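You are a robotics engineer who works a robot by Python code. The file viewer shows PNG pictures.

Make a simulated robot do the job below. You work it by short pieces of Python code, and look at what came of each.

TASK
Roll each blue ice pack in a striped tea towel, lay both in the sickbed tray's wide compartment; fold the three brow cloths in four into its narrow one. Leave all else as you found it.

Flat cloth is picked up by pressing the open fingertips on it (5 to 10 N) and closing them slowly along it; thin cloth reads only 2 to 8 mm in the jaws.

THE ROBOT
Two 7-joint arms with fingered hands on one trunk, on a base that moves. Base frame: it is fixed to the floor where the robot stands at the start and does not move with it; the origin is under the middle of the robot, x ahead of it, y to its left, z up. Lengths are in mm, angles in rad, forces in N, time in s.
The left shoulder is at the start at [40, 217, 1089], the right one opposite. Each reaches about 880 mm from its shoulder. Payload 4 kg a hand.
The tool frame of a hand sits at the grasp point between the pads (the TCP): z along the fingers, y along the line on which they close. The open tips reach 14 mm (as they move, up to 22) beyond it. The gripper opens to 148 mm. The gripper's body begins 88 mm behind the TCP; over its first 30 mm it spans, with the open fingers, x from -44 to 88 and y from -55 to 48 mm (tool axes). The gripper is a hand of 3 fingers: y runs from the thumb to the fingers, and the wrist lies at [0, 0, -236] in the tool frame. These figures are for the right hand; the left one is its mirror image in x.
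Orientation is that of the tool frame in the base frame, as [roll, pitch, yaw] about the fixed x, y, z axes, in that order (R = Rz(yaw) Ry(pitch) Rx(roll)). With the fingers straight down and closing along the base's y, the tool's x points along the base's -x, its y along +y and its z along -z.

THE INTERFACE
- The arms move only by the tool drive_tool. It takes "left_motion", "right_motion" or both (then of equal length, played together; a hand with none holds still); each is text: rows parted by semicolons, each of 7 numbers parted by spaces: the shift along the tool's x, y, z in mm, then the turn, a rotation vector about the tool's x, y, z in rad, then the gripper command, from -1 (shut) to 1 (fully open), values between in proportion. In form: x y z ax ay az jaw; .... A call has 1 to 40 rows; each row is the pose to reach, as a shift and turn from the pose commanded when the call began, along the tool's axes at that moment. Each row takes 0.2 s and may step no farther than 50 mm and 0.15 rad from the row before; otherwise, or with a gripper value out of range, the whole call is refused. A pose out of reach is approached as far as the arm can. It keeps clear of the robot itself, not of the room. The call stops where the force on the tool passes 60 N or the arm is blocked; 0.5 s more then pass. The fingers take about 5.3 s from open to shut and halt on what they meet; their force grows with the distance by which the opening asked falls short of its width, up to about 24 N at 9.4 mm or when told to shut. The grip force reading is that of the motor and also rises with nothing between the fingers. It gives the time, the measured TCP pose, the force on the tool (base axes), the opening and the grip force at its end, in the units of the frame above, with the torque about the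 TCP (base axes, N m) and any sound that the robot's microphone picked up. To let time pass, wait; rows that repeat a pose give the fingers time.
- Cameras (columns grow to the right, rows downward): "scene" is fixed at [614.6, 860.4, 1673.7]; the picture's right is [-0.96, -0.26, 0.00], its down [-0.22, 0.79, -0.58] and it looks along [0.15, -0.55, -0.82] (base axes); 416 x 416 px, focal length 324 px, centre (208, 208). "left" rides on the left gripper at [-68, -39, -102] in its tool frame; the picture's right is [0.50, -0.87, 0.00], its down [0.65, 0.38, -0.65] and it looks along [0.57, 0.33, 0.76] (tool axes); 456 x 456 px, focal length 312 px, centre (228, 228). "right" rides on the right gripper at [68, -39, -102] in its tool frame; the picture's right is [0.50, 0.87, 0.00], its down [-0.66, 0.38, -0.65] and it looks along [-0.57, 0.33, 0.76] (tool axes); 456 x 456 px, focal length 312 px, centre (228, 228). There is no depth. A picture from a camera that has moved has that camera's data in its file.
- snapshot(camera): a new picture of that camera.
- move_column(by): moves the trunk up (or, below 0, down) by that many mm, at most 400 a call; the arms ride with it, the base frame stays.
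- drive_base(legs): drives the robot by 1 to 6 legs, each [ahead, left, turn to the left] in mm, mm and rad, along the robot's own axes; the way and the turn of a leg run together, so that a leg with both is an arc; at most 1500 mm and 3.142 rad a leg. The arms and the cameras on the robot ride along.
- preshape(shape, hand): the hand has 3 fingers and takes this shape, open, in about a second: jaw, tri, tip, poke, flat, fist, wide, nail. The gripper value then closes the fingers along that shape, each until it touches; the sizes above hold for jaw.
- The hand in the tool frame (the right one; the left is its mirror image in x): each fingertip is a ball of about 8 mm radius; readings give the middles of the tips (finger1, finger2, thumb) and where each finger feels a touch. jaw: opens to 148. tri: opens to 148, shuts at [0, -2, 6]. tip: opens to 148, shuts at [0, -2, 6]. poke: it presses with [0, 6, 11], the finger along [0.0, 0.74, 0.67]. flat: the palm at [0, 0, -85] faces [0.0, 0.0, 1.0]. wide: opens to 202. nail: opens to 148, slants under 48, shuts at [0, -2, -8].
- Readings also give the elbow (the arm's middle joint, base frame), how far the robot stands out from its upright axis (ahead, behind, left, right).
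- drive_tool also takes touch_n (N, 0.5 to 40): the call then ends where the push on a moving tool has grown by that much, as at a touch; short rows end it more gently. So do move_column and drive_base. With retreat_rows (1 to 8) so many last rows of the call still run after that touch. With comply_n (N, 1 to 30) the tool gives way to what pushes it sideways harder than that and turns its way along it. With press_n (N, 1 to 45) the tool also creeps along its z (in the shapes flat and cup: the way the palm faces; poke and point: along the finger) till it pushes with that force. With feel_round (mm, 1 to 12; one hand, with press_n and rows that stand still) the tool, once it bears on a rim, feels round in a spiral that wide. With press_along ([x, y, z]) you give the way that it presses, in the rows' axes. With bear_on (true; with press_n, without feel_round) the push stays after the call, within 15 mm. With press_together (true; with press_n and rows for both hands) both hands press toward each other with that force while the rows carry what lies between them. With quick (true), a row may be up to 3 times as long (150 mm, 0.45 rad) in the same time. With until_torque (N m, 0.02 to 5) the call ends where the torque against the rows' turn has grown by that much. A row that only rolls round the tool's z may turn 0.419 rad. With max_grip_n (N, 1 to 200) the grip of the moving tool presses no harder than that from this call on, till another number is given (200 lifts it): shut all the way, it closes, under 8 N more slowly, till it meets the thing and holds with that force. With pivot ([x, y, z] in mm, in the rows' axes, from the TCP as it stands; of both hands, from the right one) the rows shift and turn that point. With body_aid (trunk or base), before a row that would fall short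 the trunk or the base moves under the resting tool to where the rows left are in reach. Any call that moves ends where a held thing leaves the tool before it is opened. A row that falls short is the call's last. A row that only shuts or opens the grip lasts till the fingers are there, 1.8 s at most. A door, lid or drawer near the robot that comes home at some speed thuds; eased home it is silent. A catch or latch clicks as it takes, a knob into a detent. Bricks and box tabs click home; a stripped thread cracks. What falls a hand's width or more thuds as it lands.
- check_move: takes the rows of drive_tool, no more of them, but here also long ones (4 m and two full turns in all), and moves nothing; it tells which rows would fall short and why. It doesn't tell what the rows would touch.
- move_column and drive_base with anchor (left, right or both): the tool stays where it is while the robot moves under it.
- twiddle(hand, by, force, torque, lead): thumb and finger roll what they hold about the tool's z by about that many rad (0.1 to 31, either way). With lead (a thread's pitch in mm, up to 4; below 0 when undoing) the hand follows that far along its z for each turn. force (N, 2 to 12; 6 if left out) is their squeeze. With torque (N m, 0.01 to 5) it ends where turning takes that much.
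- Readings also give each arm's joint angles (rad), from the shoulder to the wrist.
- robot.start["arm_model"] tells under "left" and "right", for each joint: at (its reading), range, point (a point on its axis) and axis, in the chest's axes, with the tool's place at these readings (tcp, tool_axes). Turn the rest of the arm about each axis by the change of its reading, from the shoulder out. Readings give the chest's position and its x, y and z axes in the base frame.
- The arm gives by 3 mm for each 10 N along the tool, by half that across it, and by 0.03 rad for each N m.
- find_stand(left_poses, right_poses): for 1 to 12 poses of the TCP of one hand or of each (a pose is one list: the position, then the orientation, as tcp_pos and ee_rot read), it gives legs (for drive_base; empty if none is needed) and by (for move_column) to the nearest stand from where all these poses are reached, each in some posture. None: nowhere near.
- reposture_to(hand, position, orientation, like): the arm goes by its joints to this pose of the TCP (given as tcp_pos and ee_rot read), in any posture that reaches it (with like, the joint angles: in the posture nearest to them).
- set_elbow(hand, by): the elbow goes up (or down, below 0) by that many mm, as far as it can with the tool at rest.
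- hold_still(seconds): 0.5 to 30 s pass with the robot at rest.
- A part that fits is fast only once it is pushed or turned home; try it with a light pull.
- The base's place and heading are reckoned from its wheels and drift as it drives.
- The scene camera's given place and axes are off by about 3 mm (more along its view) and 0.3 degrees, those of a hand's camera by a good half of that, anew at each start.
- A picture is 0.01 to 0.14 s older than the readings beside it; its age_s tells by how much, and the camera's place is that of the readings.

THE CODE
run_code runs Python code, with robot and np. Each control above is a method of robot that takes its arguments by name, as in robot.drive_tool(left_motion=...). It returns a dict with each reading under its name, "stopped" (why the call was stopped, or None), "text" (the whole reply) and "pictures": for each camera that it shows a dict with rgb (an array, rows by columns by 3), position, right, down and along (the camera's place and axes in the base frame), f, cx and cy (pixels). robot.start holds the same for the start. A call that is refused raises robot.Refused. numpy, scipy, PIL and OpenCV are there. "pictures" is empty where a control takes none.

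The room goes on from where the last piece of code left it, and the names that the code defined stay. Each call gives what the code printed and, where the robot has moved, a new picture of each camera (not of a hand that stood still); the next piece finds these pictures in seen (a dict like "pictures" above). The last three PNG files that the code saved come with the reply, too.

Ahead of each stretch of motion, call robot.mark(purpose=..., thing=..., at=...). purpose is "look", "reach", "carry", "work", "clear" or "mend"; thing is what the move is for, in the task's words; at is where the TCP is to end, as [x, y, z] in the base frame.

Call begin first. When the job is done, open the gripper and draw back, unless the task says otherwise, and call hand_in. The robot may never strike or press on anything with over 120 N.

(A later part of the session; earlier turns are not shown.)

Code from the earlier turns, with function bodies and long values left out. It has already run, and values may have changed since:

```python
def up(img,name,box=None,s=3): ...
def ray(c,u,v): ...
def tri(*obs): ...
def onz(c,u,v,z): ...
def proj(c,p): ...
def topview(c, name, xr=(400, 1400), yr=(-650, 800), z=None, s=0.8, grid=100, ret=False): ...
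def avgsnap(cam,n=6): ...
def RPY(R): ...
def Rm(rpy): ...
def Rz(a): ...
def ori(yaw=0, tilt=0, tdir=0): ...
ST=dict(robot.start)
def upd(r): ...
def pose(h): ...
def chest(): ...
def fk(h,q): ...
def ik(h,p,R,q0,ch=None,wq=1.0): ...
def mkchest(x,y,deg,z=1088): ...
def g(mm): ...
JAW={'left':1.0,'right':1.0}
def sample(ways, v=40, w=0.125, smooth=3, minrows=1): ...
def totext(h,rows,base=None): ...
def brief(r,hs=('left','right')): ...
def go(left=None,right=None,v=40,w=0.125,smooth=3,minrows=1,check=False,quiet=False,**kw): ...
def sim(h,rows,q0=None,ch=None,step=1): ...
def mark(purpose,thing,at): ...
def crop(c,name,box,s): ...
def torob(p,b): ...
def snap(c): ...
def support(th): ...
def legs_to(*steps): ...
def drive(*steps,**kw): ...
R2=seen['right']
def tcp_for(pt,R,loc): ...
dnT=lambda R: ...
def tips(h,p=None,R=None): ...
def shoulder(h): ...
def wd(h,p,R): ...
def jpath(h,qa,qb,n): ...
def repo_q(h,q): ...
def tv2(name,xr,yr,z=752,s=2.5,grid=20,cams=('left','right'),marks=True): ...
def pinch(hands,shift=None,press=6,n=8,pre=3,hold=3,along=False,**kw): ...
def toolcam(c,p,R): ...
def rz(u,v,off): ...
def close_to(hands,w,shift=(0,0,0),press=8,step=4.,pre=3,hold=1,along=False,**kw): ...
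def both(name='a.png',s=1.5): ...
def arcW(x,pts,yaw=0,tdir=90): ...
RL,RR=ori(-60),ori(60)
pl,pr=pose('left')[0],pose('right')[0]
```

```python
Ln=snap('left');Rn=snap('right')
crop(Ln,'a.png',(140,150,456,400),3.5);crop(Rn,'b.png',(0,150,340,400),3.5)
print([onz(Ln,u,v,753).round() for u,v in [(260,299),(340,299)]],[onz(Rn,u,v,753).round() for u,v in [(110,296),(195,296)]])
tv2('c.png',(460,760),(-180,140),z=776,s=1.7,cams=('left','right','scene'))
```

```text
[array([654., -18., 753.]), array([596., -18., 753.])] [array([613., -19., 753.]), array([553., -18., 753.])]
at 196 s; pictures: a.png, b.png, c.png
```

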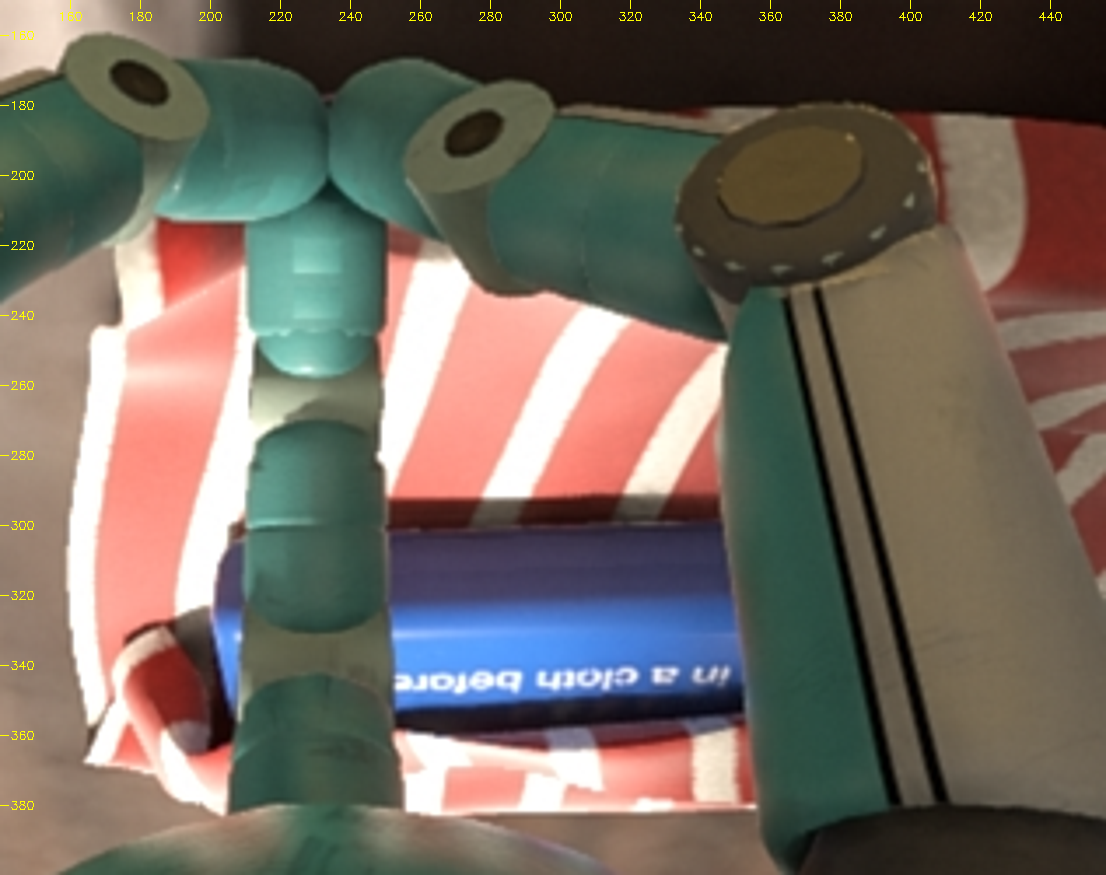

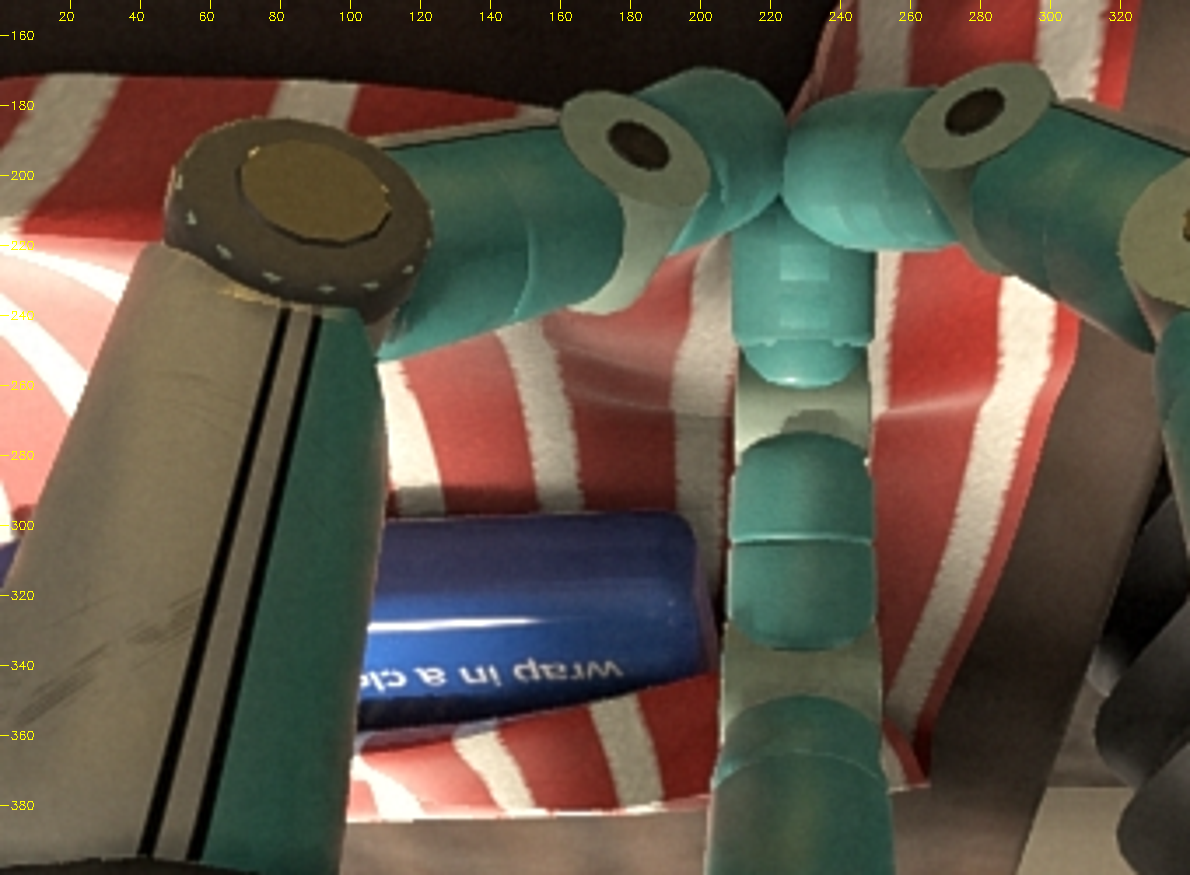

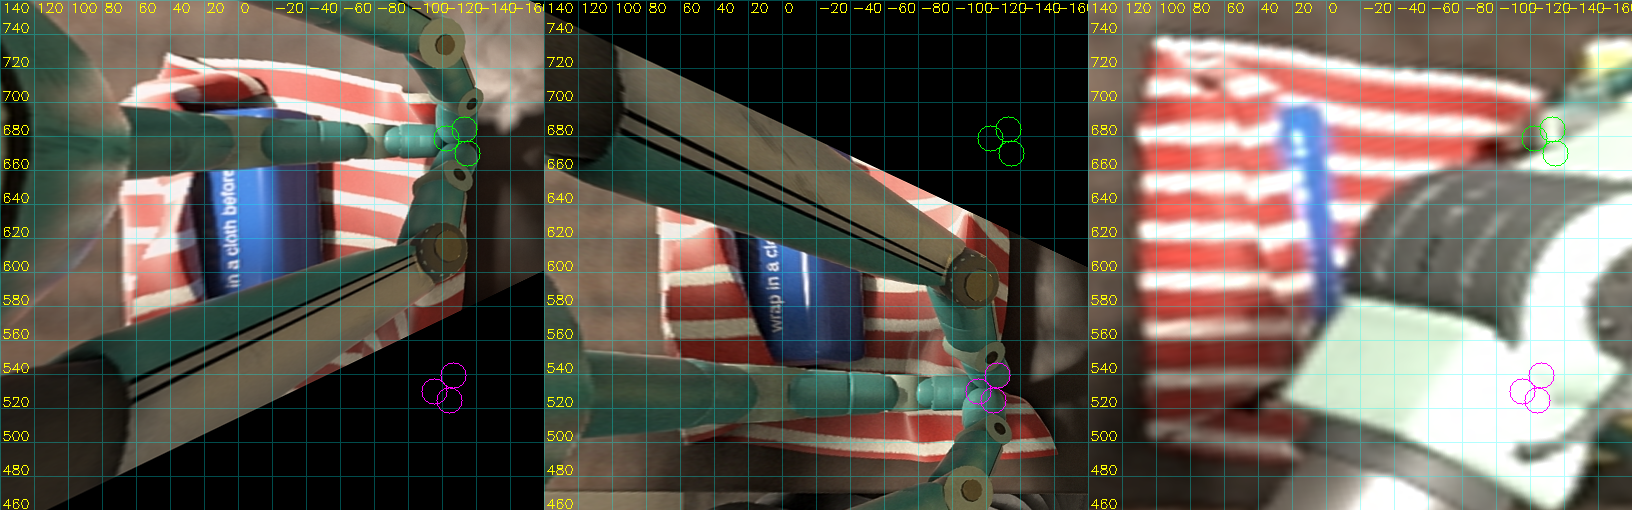

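```python
pts=[(-100,825,3),(-58,858,8),(-15,867,13),(35,852,18),(70,815,22),(92,800,24)]
WL,WR=arcW(682,pts,-60,-90),arcW(530,pts,60,-90)
r=go(left=WL,right=WR,check=True)
o=sample({'right':WR})['right'];q=sim('right',o,step=4)
if 'every row' in r['text']:
    mark('work','striped tea towel',[682,92,800])
    r=go(left=WL,right=WR,v=[18,18,18,18,14,8],w=0.07)
    up(snap('scene')['rgb'][110:260,200:350],'b.png',s=6)
```

```text
9 rows: every row is in reach
left fingertips at the last pose, as now bent (base frame): [[687.0, 87.0, 801.0], [681.0, 97.0, 796.0], [673.0, 86.0, 800.0]]
right fingertips at the last pose, as now bent (base frame): [[525.0, 89.0, 799.0], [530.0, 97.0, 796.0], [539.0, 86.0, 800.0]]
[530.0, -117.0, 798.0] err 0.0 [1.77, 0.55, -1.56, 2.08, -2.01, 1.96, 1.16] elbow [424.0, -372.0, 1022.0]
[530.0, -1.0, 861.0] err 0.0 [1.97, 0.09, -1.58, 1.86, -1.95, 2.16, 1.27] elbow [482.0, -218.0, 1100.0]
[530.0, 92.0, 800.0] err 0.0 [1.91, -0.29, -1.71, 1.6, -2.01, 2.19, 1.33] elbow [502.0, -85.0, 1070.0]
t 200.5 stopped: None
  left [681.2, 93.4, 800.3] [-2.923, 0.358, 2.14] F [-1.3, -0.4, 1.4] w 13.9 gf 24.2 elb [597.0, 449.0, 958.0]
  right [531.5, 93.4, 800.3] [-2.92, -0.358, -2.141] F [1.5, -0.3, -1.3] w 12.5 gf 24.7 elb [501.0, -84.0, 1076.0]
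   > left joints allow a turn about the tool's z of: [1.222, -5.236]
   > right joints allow a turn about the tool's z of: [2.094, -4.363]
   > stops so far: 2
at 201 s; pictures: scene, right, left, b.png
```

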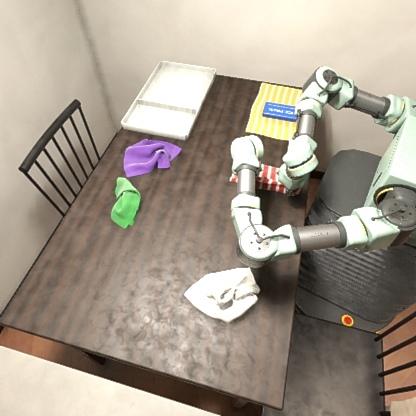

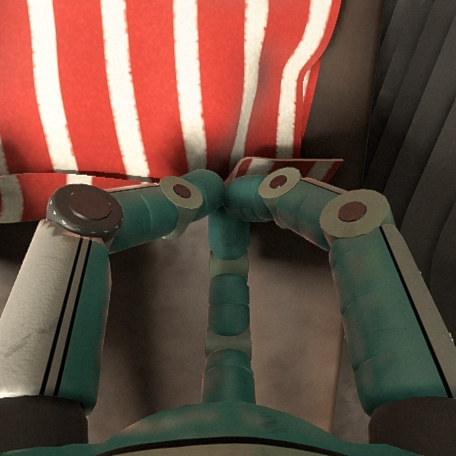

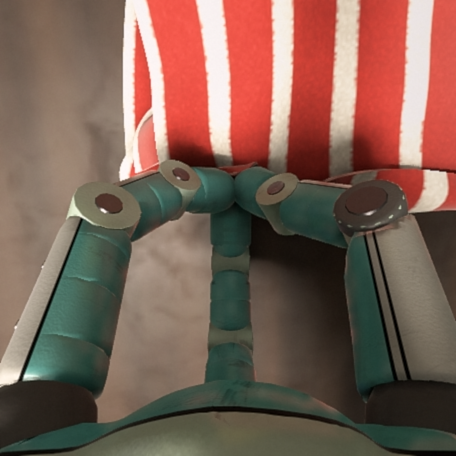

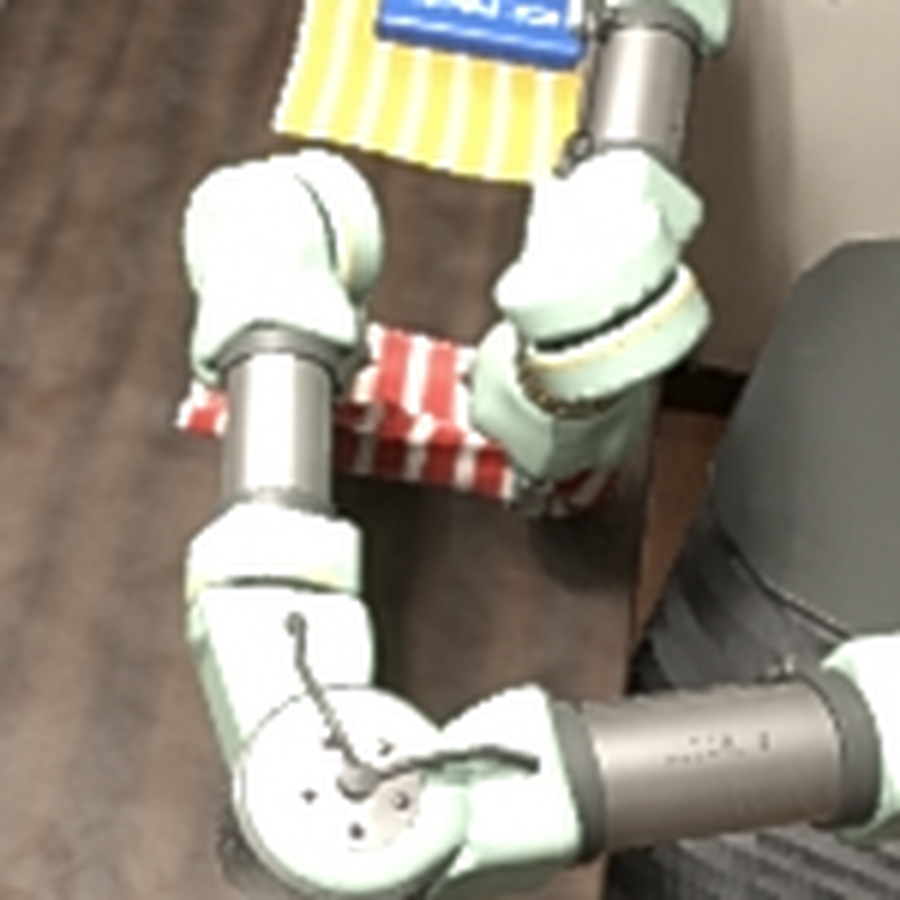

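```python
tv2('a.png',(460,760),(-60,160),z=753,s=2.2,cams=('left','right','scene'))
tv2('b.png',(460,760),(-60,160),z=782,s=2.2,cams=('left','right','scene'))
```

```text
at 201 s; pictures: a.png, b.png
```

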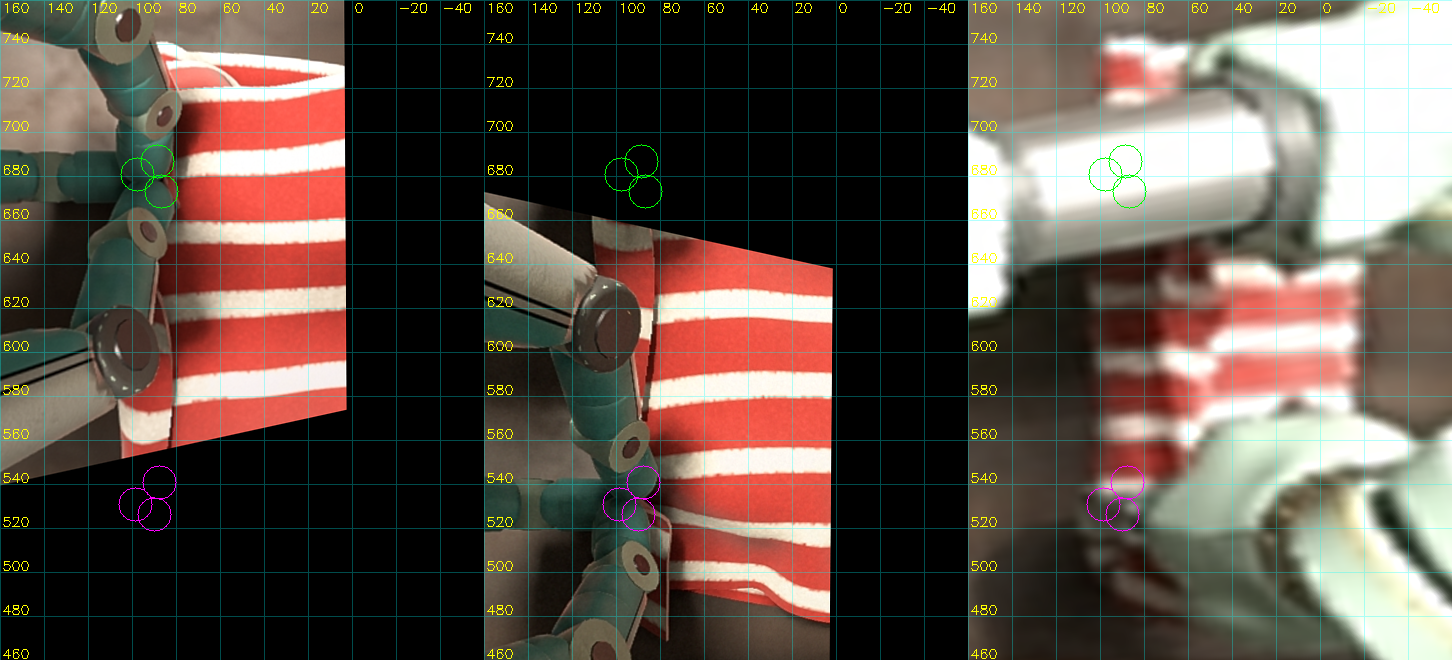

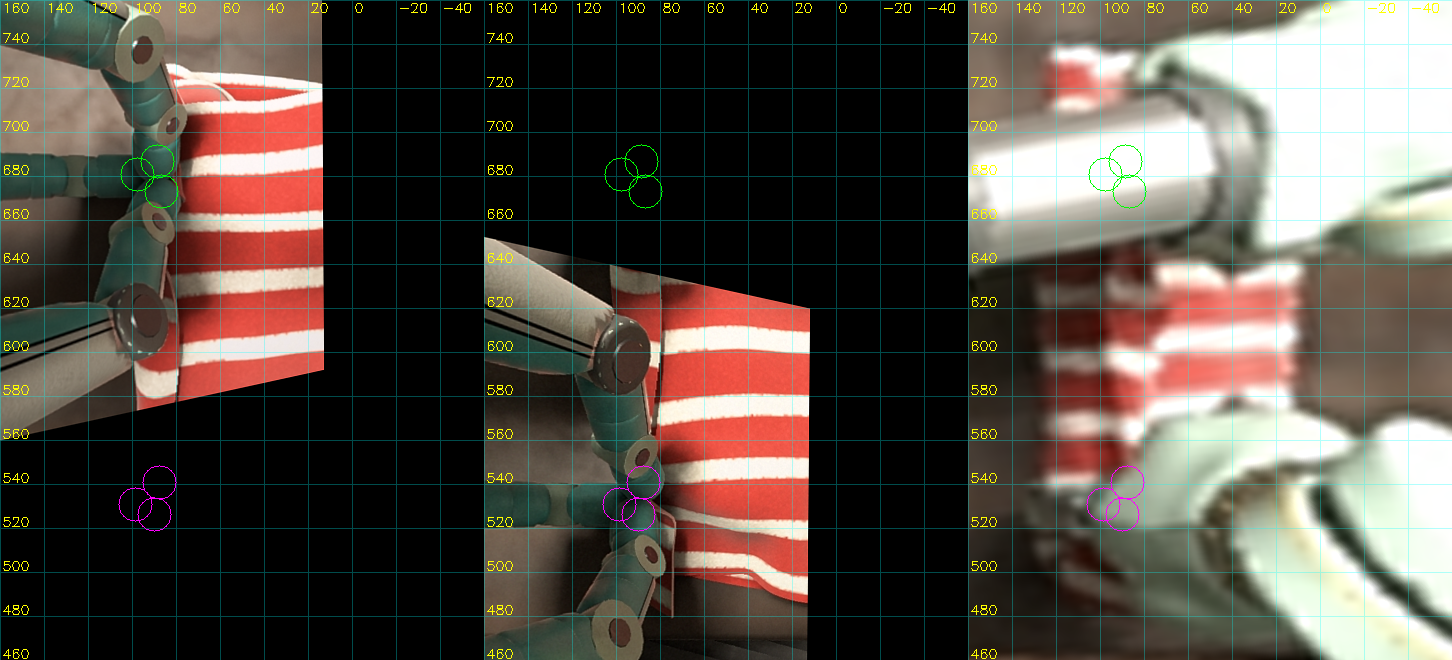

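```python
for tl in (40,34,28):
    pts=[(104,794,(24+tl)/2),(110,782,tl)]
    WL,WR=arcW(682,pts,-60,-90),arcW(530,pts,60,-90)
    r=go(left=WL,right=WR,check=True)
    if 'every row' in r['text']: break
print(tl)
r=go(left=WL,right=WR,v=6,w=0.06,smooth=2)
mark('clear','striped tea towel',[682,90,850])
RLt,RRt=ori(-60,tl,-90),ori(60,tl,-90)
r=go(left=[([682,114,786],RLt,g(30))],right=[([530,114,786],RRt,g(30))],minrows=7,smooth=1,quiet=True)
pts=[(122,812,tl-6),(100,860,8)]
r=go(left=arcW(682,pts,-60,-90),right=arcW(530,pts,60,-90),v=16,w=0.08)
tv2('b.png',(460,760),(-60,160),z=778,s=2.2,cams=('left','right','scene'))
```

```text
5 rows: right hand would fall short: row 4, 5 (row 4: joint 2 at its end (1 is at the shoulder); short by 7.0 mm and 0.087 rad; no clear posture reaches the last pose from here; it does with the base 71.0 mm ahead and 71.0 to the left; it does with the tool turned by [0.244, 0.052, -0.052] rad about the base axes; with body_aid the robot looks for a place from which the rows are in reach)
left fingertips at the last pose, as now bent (base frame): [[687.0, 103.0, 784.0], [682.0, 112.0, 777.0], [673.0, 103.0, 783.0]]
right fingertips at the last pose, as now bent (base frame): [[524.0, 105.0, 782.0], [529.0, 112.0, 777.0], [538.0, 102.0, 782.0]]
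4 rows: every row is in reach
left fingertips at the last pose, as now bent (base frame): [[687.0, 103.0, 783.0], [682.0, 112.0, 777.0], [673.0, 103.0, 783.0]]
right fingertips at the last pose, as now bent (base frame): [[524.0, 105.0, 782.0], [529.0, 112.0, 777.0], [538.0, 102.0, 781.0]]
34
t 202.3 stopped: None
  left [681.6, 110.3, 783.9] [-2.808, 0.504, 2.182] F [-1.8, -0.4, 5.7] w 13.6 gf 24.1 elb [570.0, 492.0, 921.0]
  right [530.0, 109.4, 783.7] [-2.826, -0.49, -2.175] F [2.7, -0.7, -0.2] w 12.5 gf 23.5 elb [509.0, -41.0, 1008.0]
   > left joints allow a turn about the tool's z of: [1.222, -5.411]
   > right joints allow a turn about the tool's z of: [2.094, -4.014]
   > stops so far: 2
t 208.4 stopped: None
  left [682.1, 99.5, 860.8] [-3.079, 0.126, 2.094] F [0.4, 0.9, -0.1] w 29.3 gf 0.1 elb [608.0, 397.0, 1038.0]
  right [530.2, 98.5, 859.8] [-3.075, -0.124, -2.096] F [0.2, -0.1, -0.4] w 29.9 gf 0.1 elb [514.0, -142.0, 1038.0]
   > left joints allow a turn about the tool's z of: [1.222, -5.411]
   > right joints allow a turn about the tool's z of: [2.094, -4.363]
   > stops so far: 2
at 208 s; pictures: scene, right, left, b.png
```

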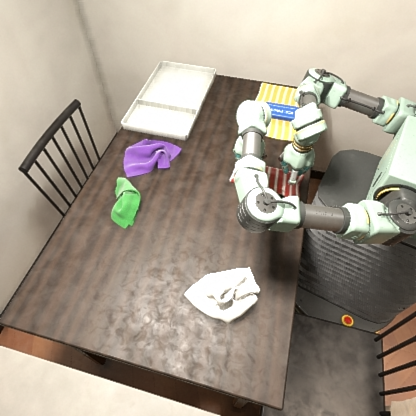

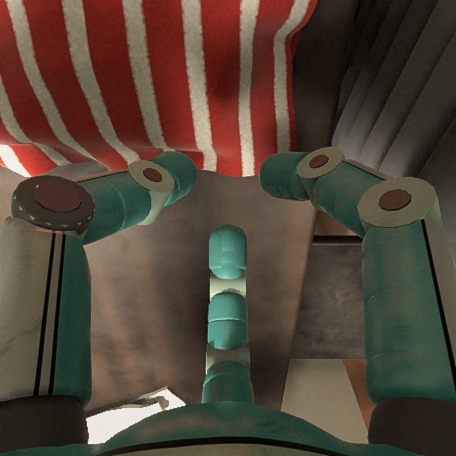

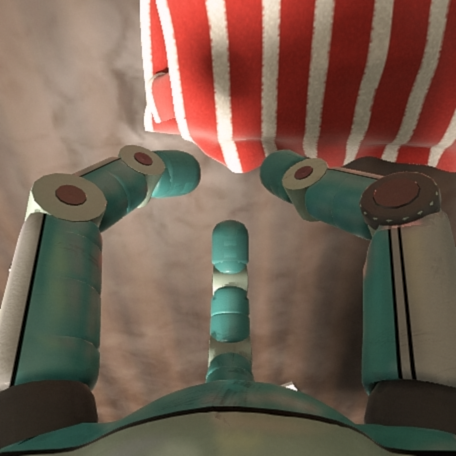

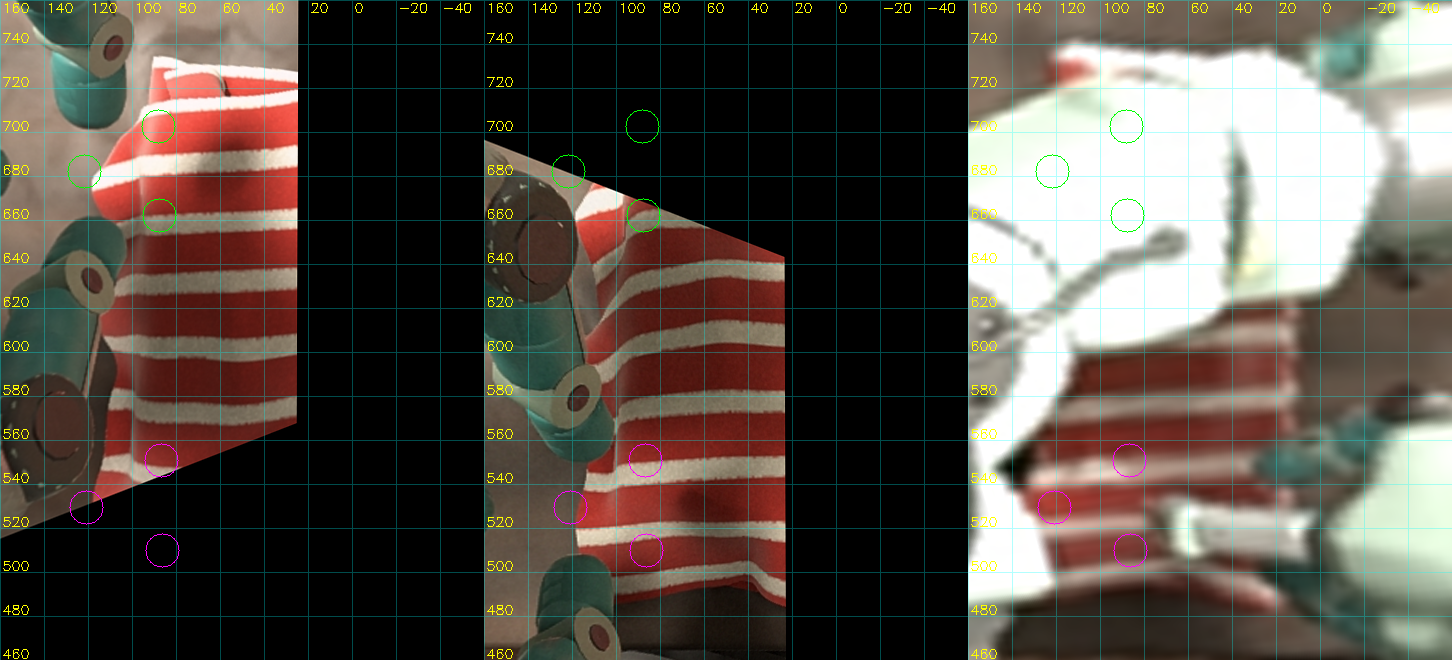

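```python
print('baseboard',[onz(R2,u,v,0).round() for u,v in [(36,0),(122,135)]])
mark('reach','striped tea towel',[684,-193,795])
r=drive((172,-110))
r=go(left=[([684,-170,835],ori(-12),g(62)),([684,-193,797],ori(0))],right=[([530,-170,835],ori(12),g(62)),([527,-191,797],ori(0))],v=20,w=0.11)
tv2('a.png',(460,760),(-340,-120),z=753,s=2.2,cams=('left','right','scene'))
up(snap('scene')['rgb'][70:220,200:350],'b.png',s=6)
```

```text
baseboard [array([ 171., -683.,    0.]), array([ 579., -742.,    0.])]
  at 172 -110 -0.256 clear of table 52
t 210.5 stopped: None
  left [682.3, -105.2, 860.7] [-3.079, 0.124, 2.091] F [0.3, 0.5, 0.0] w 29.3 gf 0.1 elb [609.0, 193.0, 1038.0]
  right [530.9, -106.2, 859.7] [-3.077, -0.124, -2.098] F [0.0, -0.1, -0.1] w 30.1 gf 0.1 elb [514.0, -346.0, 1038.0]
   > stops so far: 2
[173.0, -111.1, -0.257] [177.2, -110.8, 960.0]
t 213.5 stopped: None
  left [683.9, -192.3, 796.9] [-3.142, -0.002, 3.138] F [-0.1, 0.4, 0.1] w 61.4 gf 0.0 elb [631.0, 81.0, 1000.0]
  right [527.2, -190.8, 796.9] [3.14, 0.002, -3.142] F [0.0, 0.3, 0.3] w 62.3 gf 0.1 elb [500.0, -456.0, 951.0]
   > left joints allow a turn about the tool's z of: [2.269, -4.189]
   > right joints allow a turn about the tool's z of: [1.047, -5.585]
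   > stops so far: 2
at 213 s; pictures: scene, right, left, a.png, b.png
```

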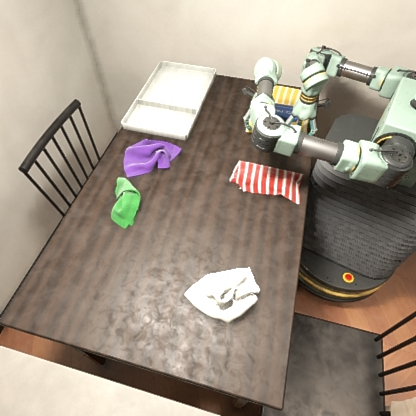

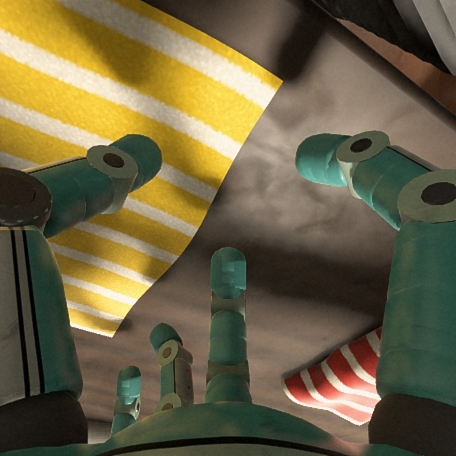

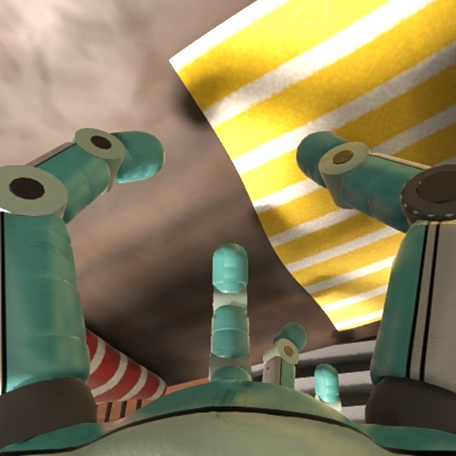

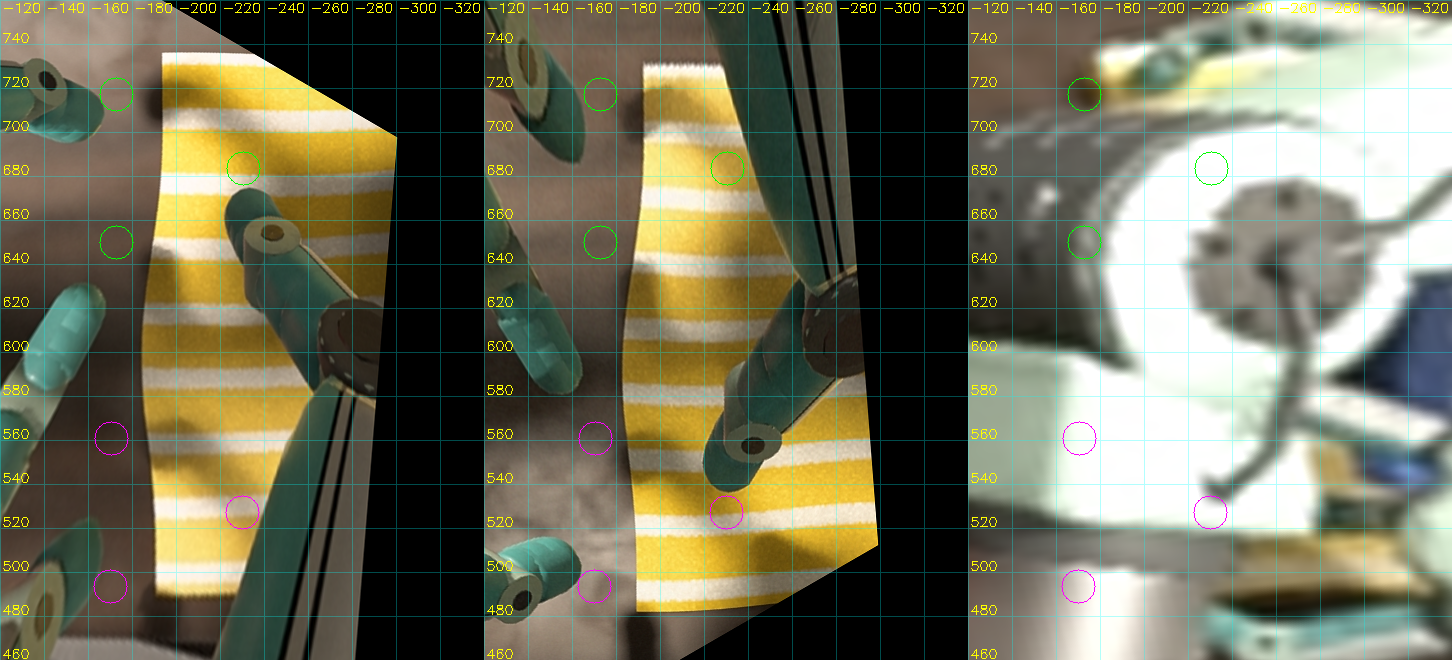

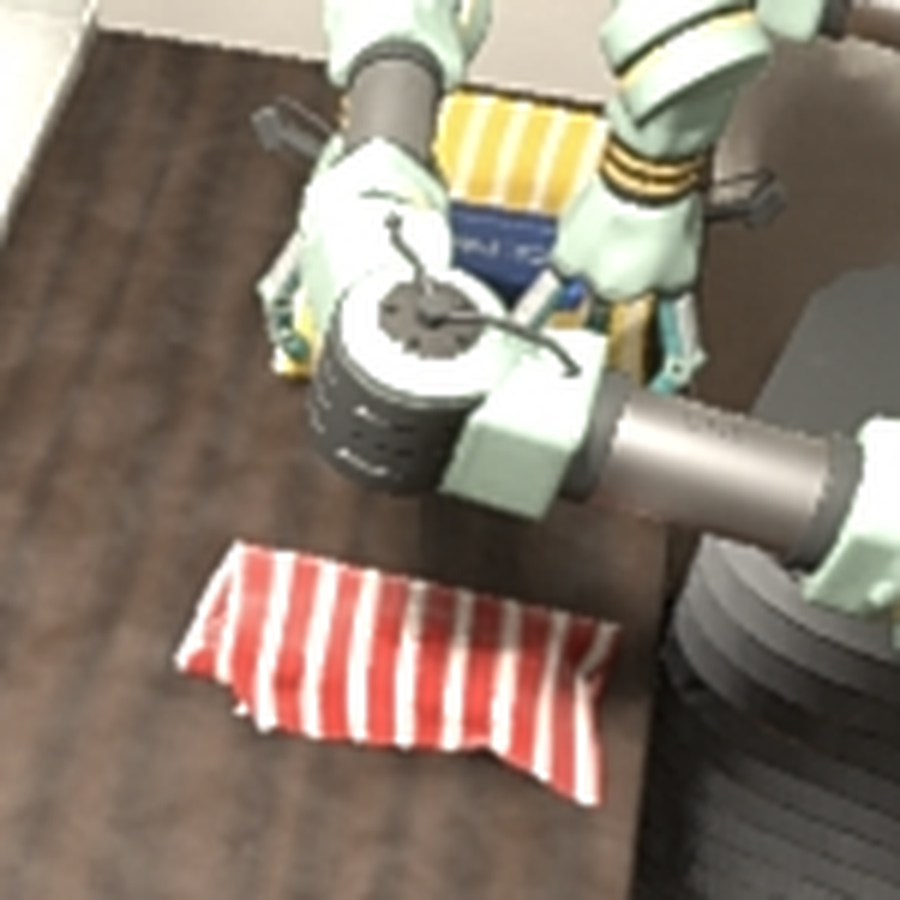

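```python
r=go(left=[([684,-194,768],ori(0))],right=[([527,-190,768],ori(0))],v=9,smooth=2,quiet=True)
mark('work','striped tea towel',[684,-200,785])
r=close_to(['left','right'],0,shift={'left':[0,-6,-1],'right':[0,-6,-1]},pre=3,hold=2,press=8,step=5.)
print(ST['left_fingertips'],ST['right_fingertips'])
pl,pr=pose('left')[0],pose('right')[0]
r=go(left=[(pl+[0,4,20],ori(0))],right=[(pr+[0,4,20],ori(0))],v=7,smooth=2);both()
```

```text
t 217.7 stopped: stopped in row 9 (left hand): the held thing left the tool; the commanded pose is now the measured one
  left [683.3, -196.4, 765.5] [-3.138, 0.0, -3.136] F [-0.3, 2.4, 9.1] w 31.5 gf 0.1 elb [633.0, 79.0, 975.0]
  right [526.4, -192.7, 762.3] [-3.14, 0.003, -3.14] F [1.6, -1.3, 4.2] w 23.8 gf 8.3 elb [497.0, -460.0, 926.0]
   > left joints allow a turn about the tool's z of: [2.269, -4.014]
   > right joints allow a turn about the tool's z of: [1.047, -5.585]
   > stops so far: 2
   > stopped in row 9 (left hand): the held thing left the tool; the commanded pose is now the measured one
[[-18.0, 9.7, 5.3], [18.3, 10.5, 5.2], [0.0, -22.1, 4.8]] [[8.1, 5.3, 0.8], [-8.9, 4.7, 2.2], [-0.1, -14.7, 3.8]]
t 219.2 stopped: None
  left [683.3, -193.3, 782.6] [3.142, -0.003, 3.136] F [0.0, 0.2, -0.4] w 0.0 gf 3.0 elb [632.0, 81.0, 988.0]
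  right [527.2, -189.2, 780.8] [-3.142, 0.0, -3.14] F [-0.1, -0.4, -0.7] w 18.3 gf 24.2 elb [500.0, -455.0, 940.0]
   > left joints allow a turn about the tool's z of: [2.269, -4.189]
   > right joints allow a turn about the tool's z of: [1.047, -5.585]
   > stops so far: 2
at 219 s; pictures: scene, right, left, a.png
```

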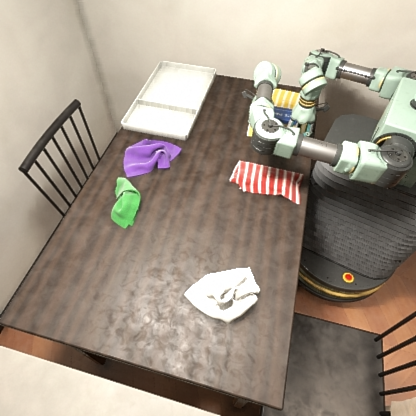

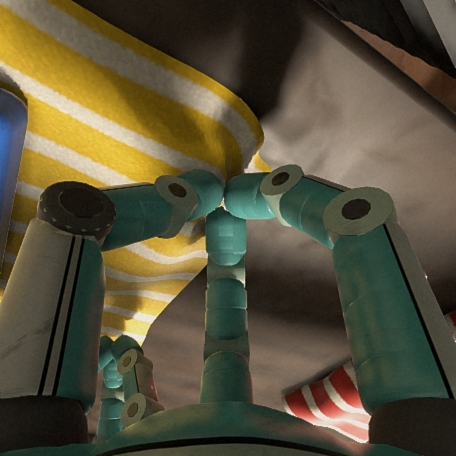

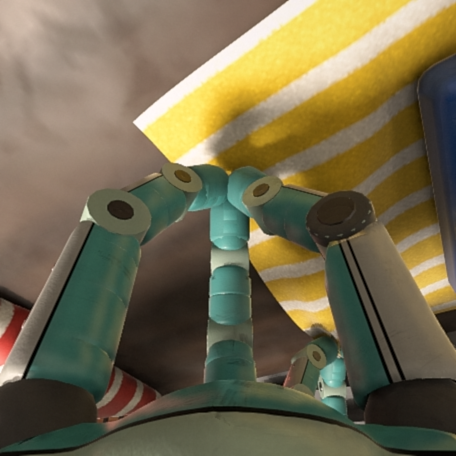

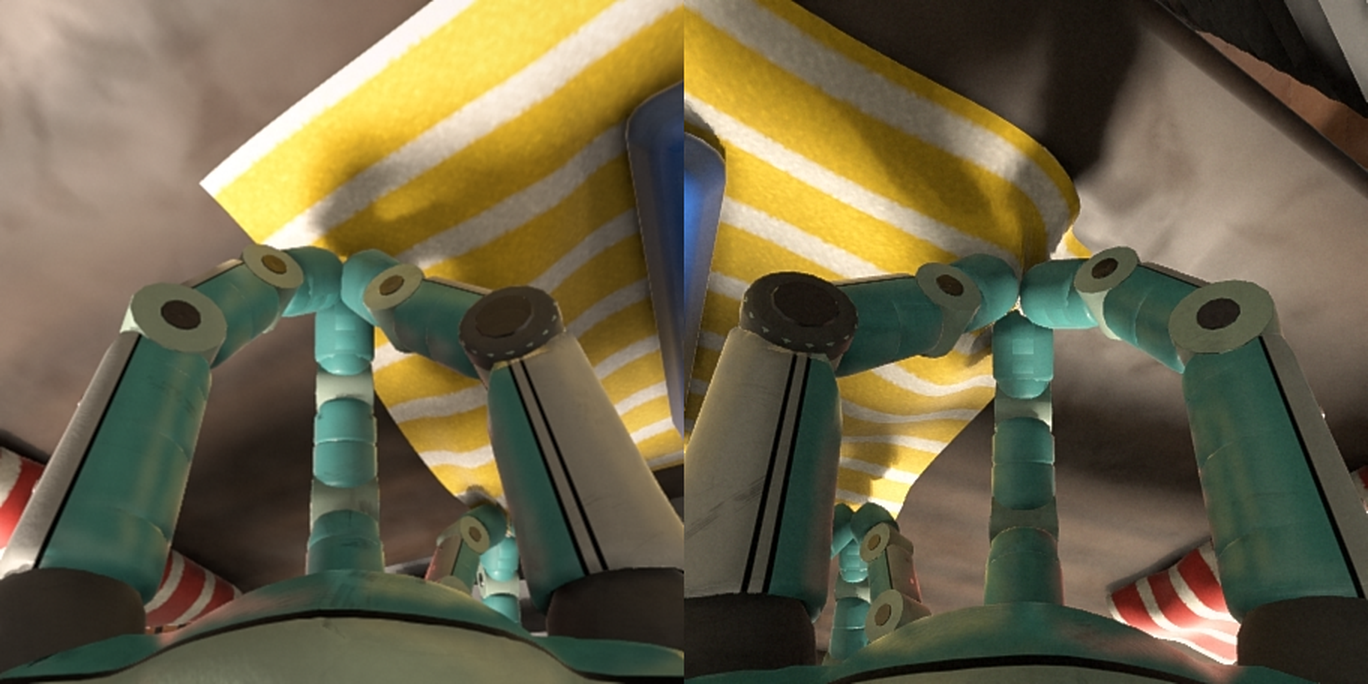

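```python
def pinch(hands,shift=(0,0,0),press=8,step=5.,**kw):
    w0={h:ST[h+'_width'] for h in hands};p0={h:pose(h)[0] for h in hands}
    r=close_to(hands,0,shift=shift,pre=3,hold=2,press=press,step=step,**kw)
    for k in range(4):
        if not (r['stopped'] and 'held thing' in r['stopped']): break
        for h in hands: JAW[h]=g(max(0,ST[h+'_width']-3)) if ST[h+'_gripper_force']<10 else -1
        r=close_to(hands,0,pre=1,hold=2,press=press,step=step,**kw)
    print('tips',[ST[h+'_fingertips'] for h in hands]);return r
Ln=snap('left');print('edge',[onz(Ln,u,v,753).round() for u,v in [(134,122),(170,160),(255,265),(280,303)]])
mark('mend','striped tea towel',[688,-198,766])
r=go(left=[([688,-192,783],ori(0),g(66))],minrows=12,smooth=1,quiet=True)
r=go(left=[([688,-192,768],ori(0))],v=7,smooth=2,quiet=True)
r=pinch(['left'],shift=[0,-6,-1])
```

```text
edge [array([ 725., -171.,  753.]), array([ 703., -173.,  753.]), array([ 617., -174.,  753.]), array([ 573., -172.,  753.])]
t 231.9 stopped: None
  left [688.3, -197.6, 763.3] [3.14, 0.003, 3.136] F [0.0, 2.6, 7.9] w 16.9 gf 24.1 elb [632.0, 76.0, 977.0]
   > left joints allow a turn about the tool's z of: [2.269, -4.189]
   > stops so far: 2
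tips [[[-7.3, 4.4, 1.7], [9.2, 4.5, 2.4], [-0.5, -9.6, 3.4]]]
at 232 s; pictures: scene, left
```

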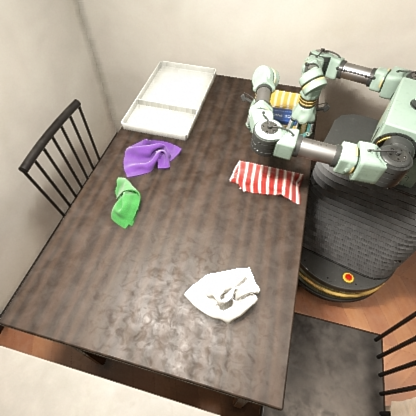

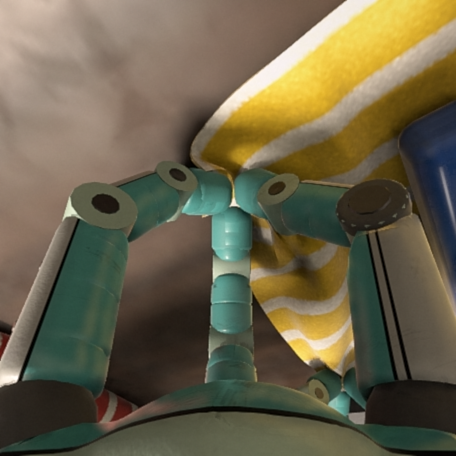

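```python
mark('carry','striped tea towel',[686,-65,782])
r=go(left=[([688,-190,782],ori(0)),([686,-68,782],ori(0))],right=[([527,-183,781],ori(0)),([527,-62,780],ori(0))],v=[8,16],smooth=3)
tv2('a.png',(460,760),(-260,-20),z=776,s=2,cams=('left','right','scene'));both('b.png')
```

```text
t 235.0 stopped: None
  left [685.3, -68.4, 778.0] [3.142, 0.002, -3.138] F [0.1, -0.7, 0.0] w 16.1 gf 24.1 elb [614.0, 201.0, 988.0]
  right [527.8, -62.2, 779.7] [-3.14, 0.002, -3.141] F [0.3, -0.9, 0.3] w 18.3 gf 23.5 elb [522.0, -334.0, 952.0]
   > left joints allow a turn about the tool's z of: [2.269, -4.189]
   > right joints allow a turn about the tool's z of: [0.873, -5.585]
   > stops so far: 2
at 235 s; pictures: scene, right, left, a.png, b.png
```

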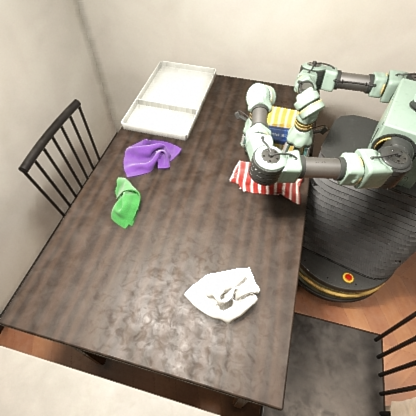

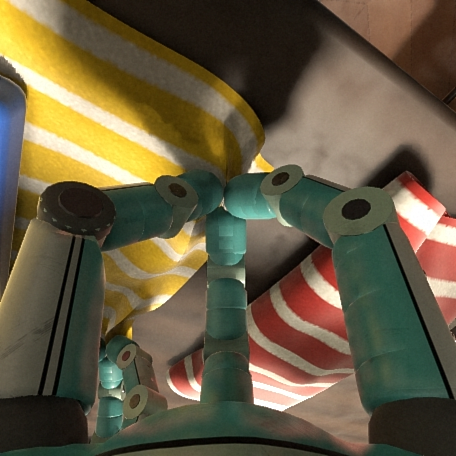

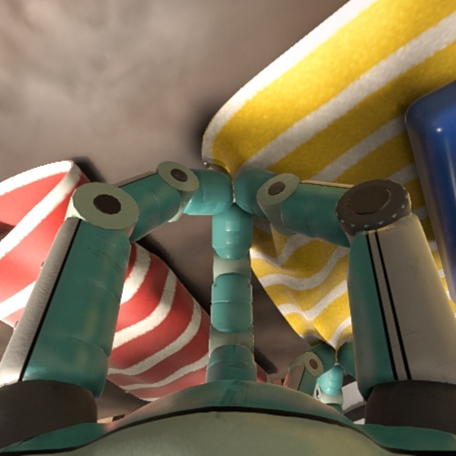

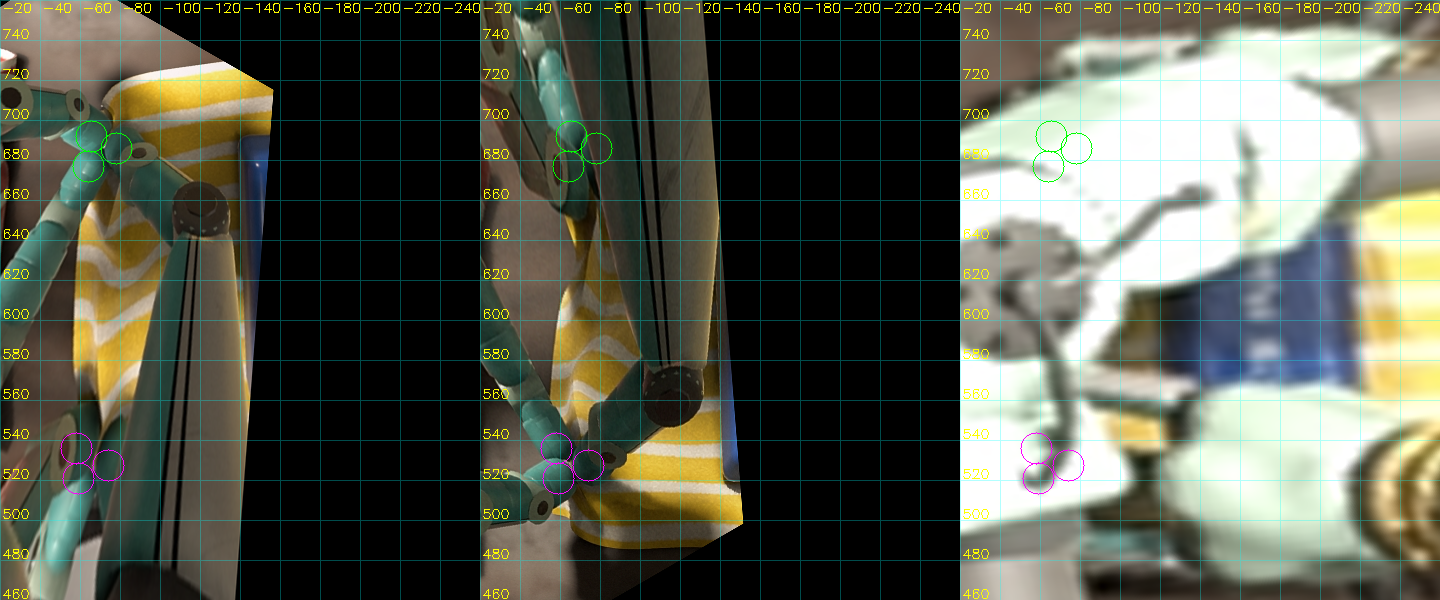

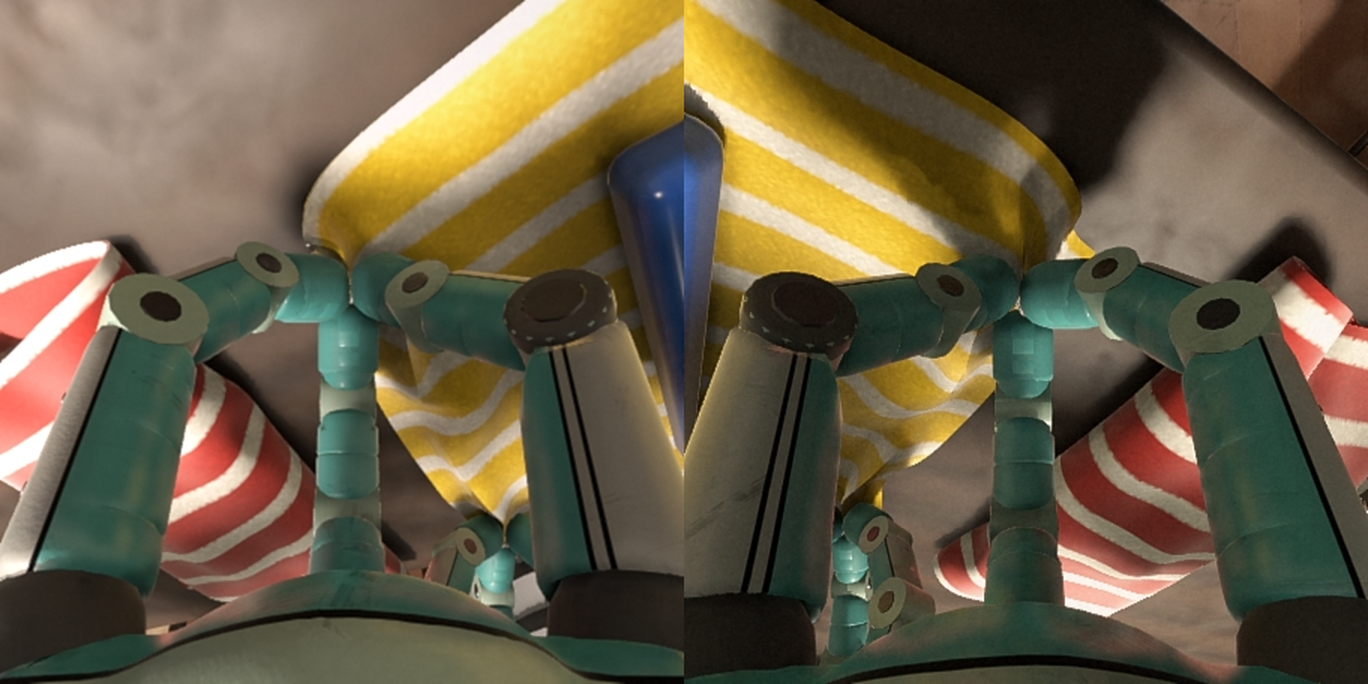

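```python
pts=[(-100,815,8),(-138,832,22),(-172,821,38),(-201,799,50)]
WL,WR=arcW(686,pts),arcW(527,pts)
r=go(left=WL,right=WR,check=True)
o=sample({'right':WR})['right'];q=sim('right',o,step=3)
if 'every row' in r['text']:
    mark('work','striped tea towel',[686,-201,799])
    r=go(left=WL[:3],right=WR[:3],v=14,w=0.08)
    if ST['right_elbow'][2]<900:
        r=upd(robot.set_elbow(hand='right',by=980-ST['right_elbow'][2]));brief(r,['right'])
    r=go(left=WL[3:],right=WR[3:],v=12,w=0.07,smooth=2);both()
```

```text
10 rows: every row is in reach
left fingertips at the last pose, as now bent (base frame): [[693.0, -197.0, 800.0], [678.0, -196.0, 800.0], [686.0, -205.0, 789.0]]
right fingertips at the last pose, as now bent (base frame): [[519.0, -197.0, 800.0], [534.0, -197.0, 801.0], [526.0, -206.0, 788.0]]
[528.0, -69.0, 786.0] err 0.0 [1.53, -0.14, -1.32, 1.79, -2.38, 2.27, 2.41] elbow [522.0, -345.0, 951.0]
[527.0, -127.0, 827.0] err 0.0 [1.42, 0.12, -1.06, 2.0, -2.3, 2.2, 2.38] elbow [503.0, -442.0, 914.0]
[527.0, -171.0, 820.0] err 0.0 [1.13, 0.33, -0.8, 2.12, -2.19, 2.04, 2.28] elbow [448.0, -510.0, 826.0]
[527.0, -201.0, 799.0] err 0.0 [0.89, 0.44, -0.63, 2.12, -2.08, 1.9, 2.12] elbow [389.0, -537.0, 764.0]
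t 241.4 stopped: None
  left [686.3, -171.7, 820.6] [2.482, 0.005, -3.138] F [-0.1, 0.2, -0.3] w 13.2 gf 24.3 elb [582.0, -61.0, 1073.0]
  right [526.3, -172.0, 821.0] [2.477, -0.004, 3.14] F [1.1, -0.1, 2.2] w 18.0 gf 24.0 elb [444.0, -510.0, 824.0]
   > left joints allow a turn about the tool's z of: [1.745, -4.538]
   > right joints allow a turn about the tool's z of: [1.222, -5.411]
   > stops so far: 2
t 243.1 stopped: None
  right [526.3, -171.5, 821.3] [2.477, -0.002, 3.138] F [1.2, -0.7, 2.0] w 18.0 gf 24.2 elb [427.0, -576.0, 976.0]
   > stops so far: 2
t 244.7 stopped: None
  left [686.3, -200.8, 799.1] [2.265, -0.005, 3.135] F [0.2, 0.7, 0.1] w 13.2 gf 23.9 elb [539.0, -149.0, 1020.0]
  right [527.3, -201.5, 799.1] [2.271, 0.002, 3.138] F [0.8, -0.5, 2.3] w 18.0 gf 24.1 elb [380.0, -617.0, 917.0]
   > left joints allow a turn about the tool's z of: [1.222, -4.712]
   > right joints allow a turn about the tool's z of: [0.698, -5.236]
   > stops so far: 2
at 245 s; pictures: scene, right, left, a.png
```

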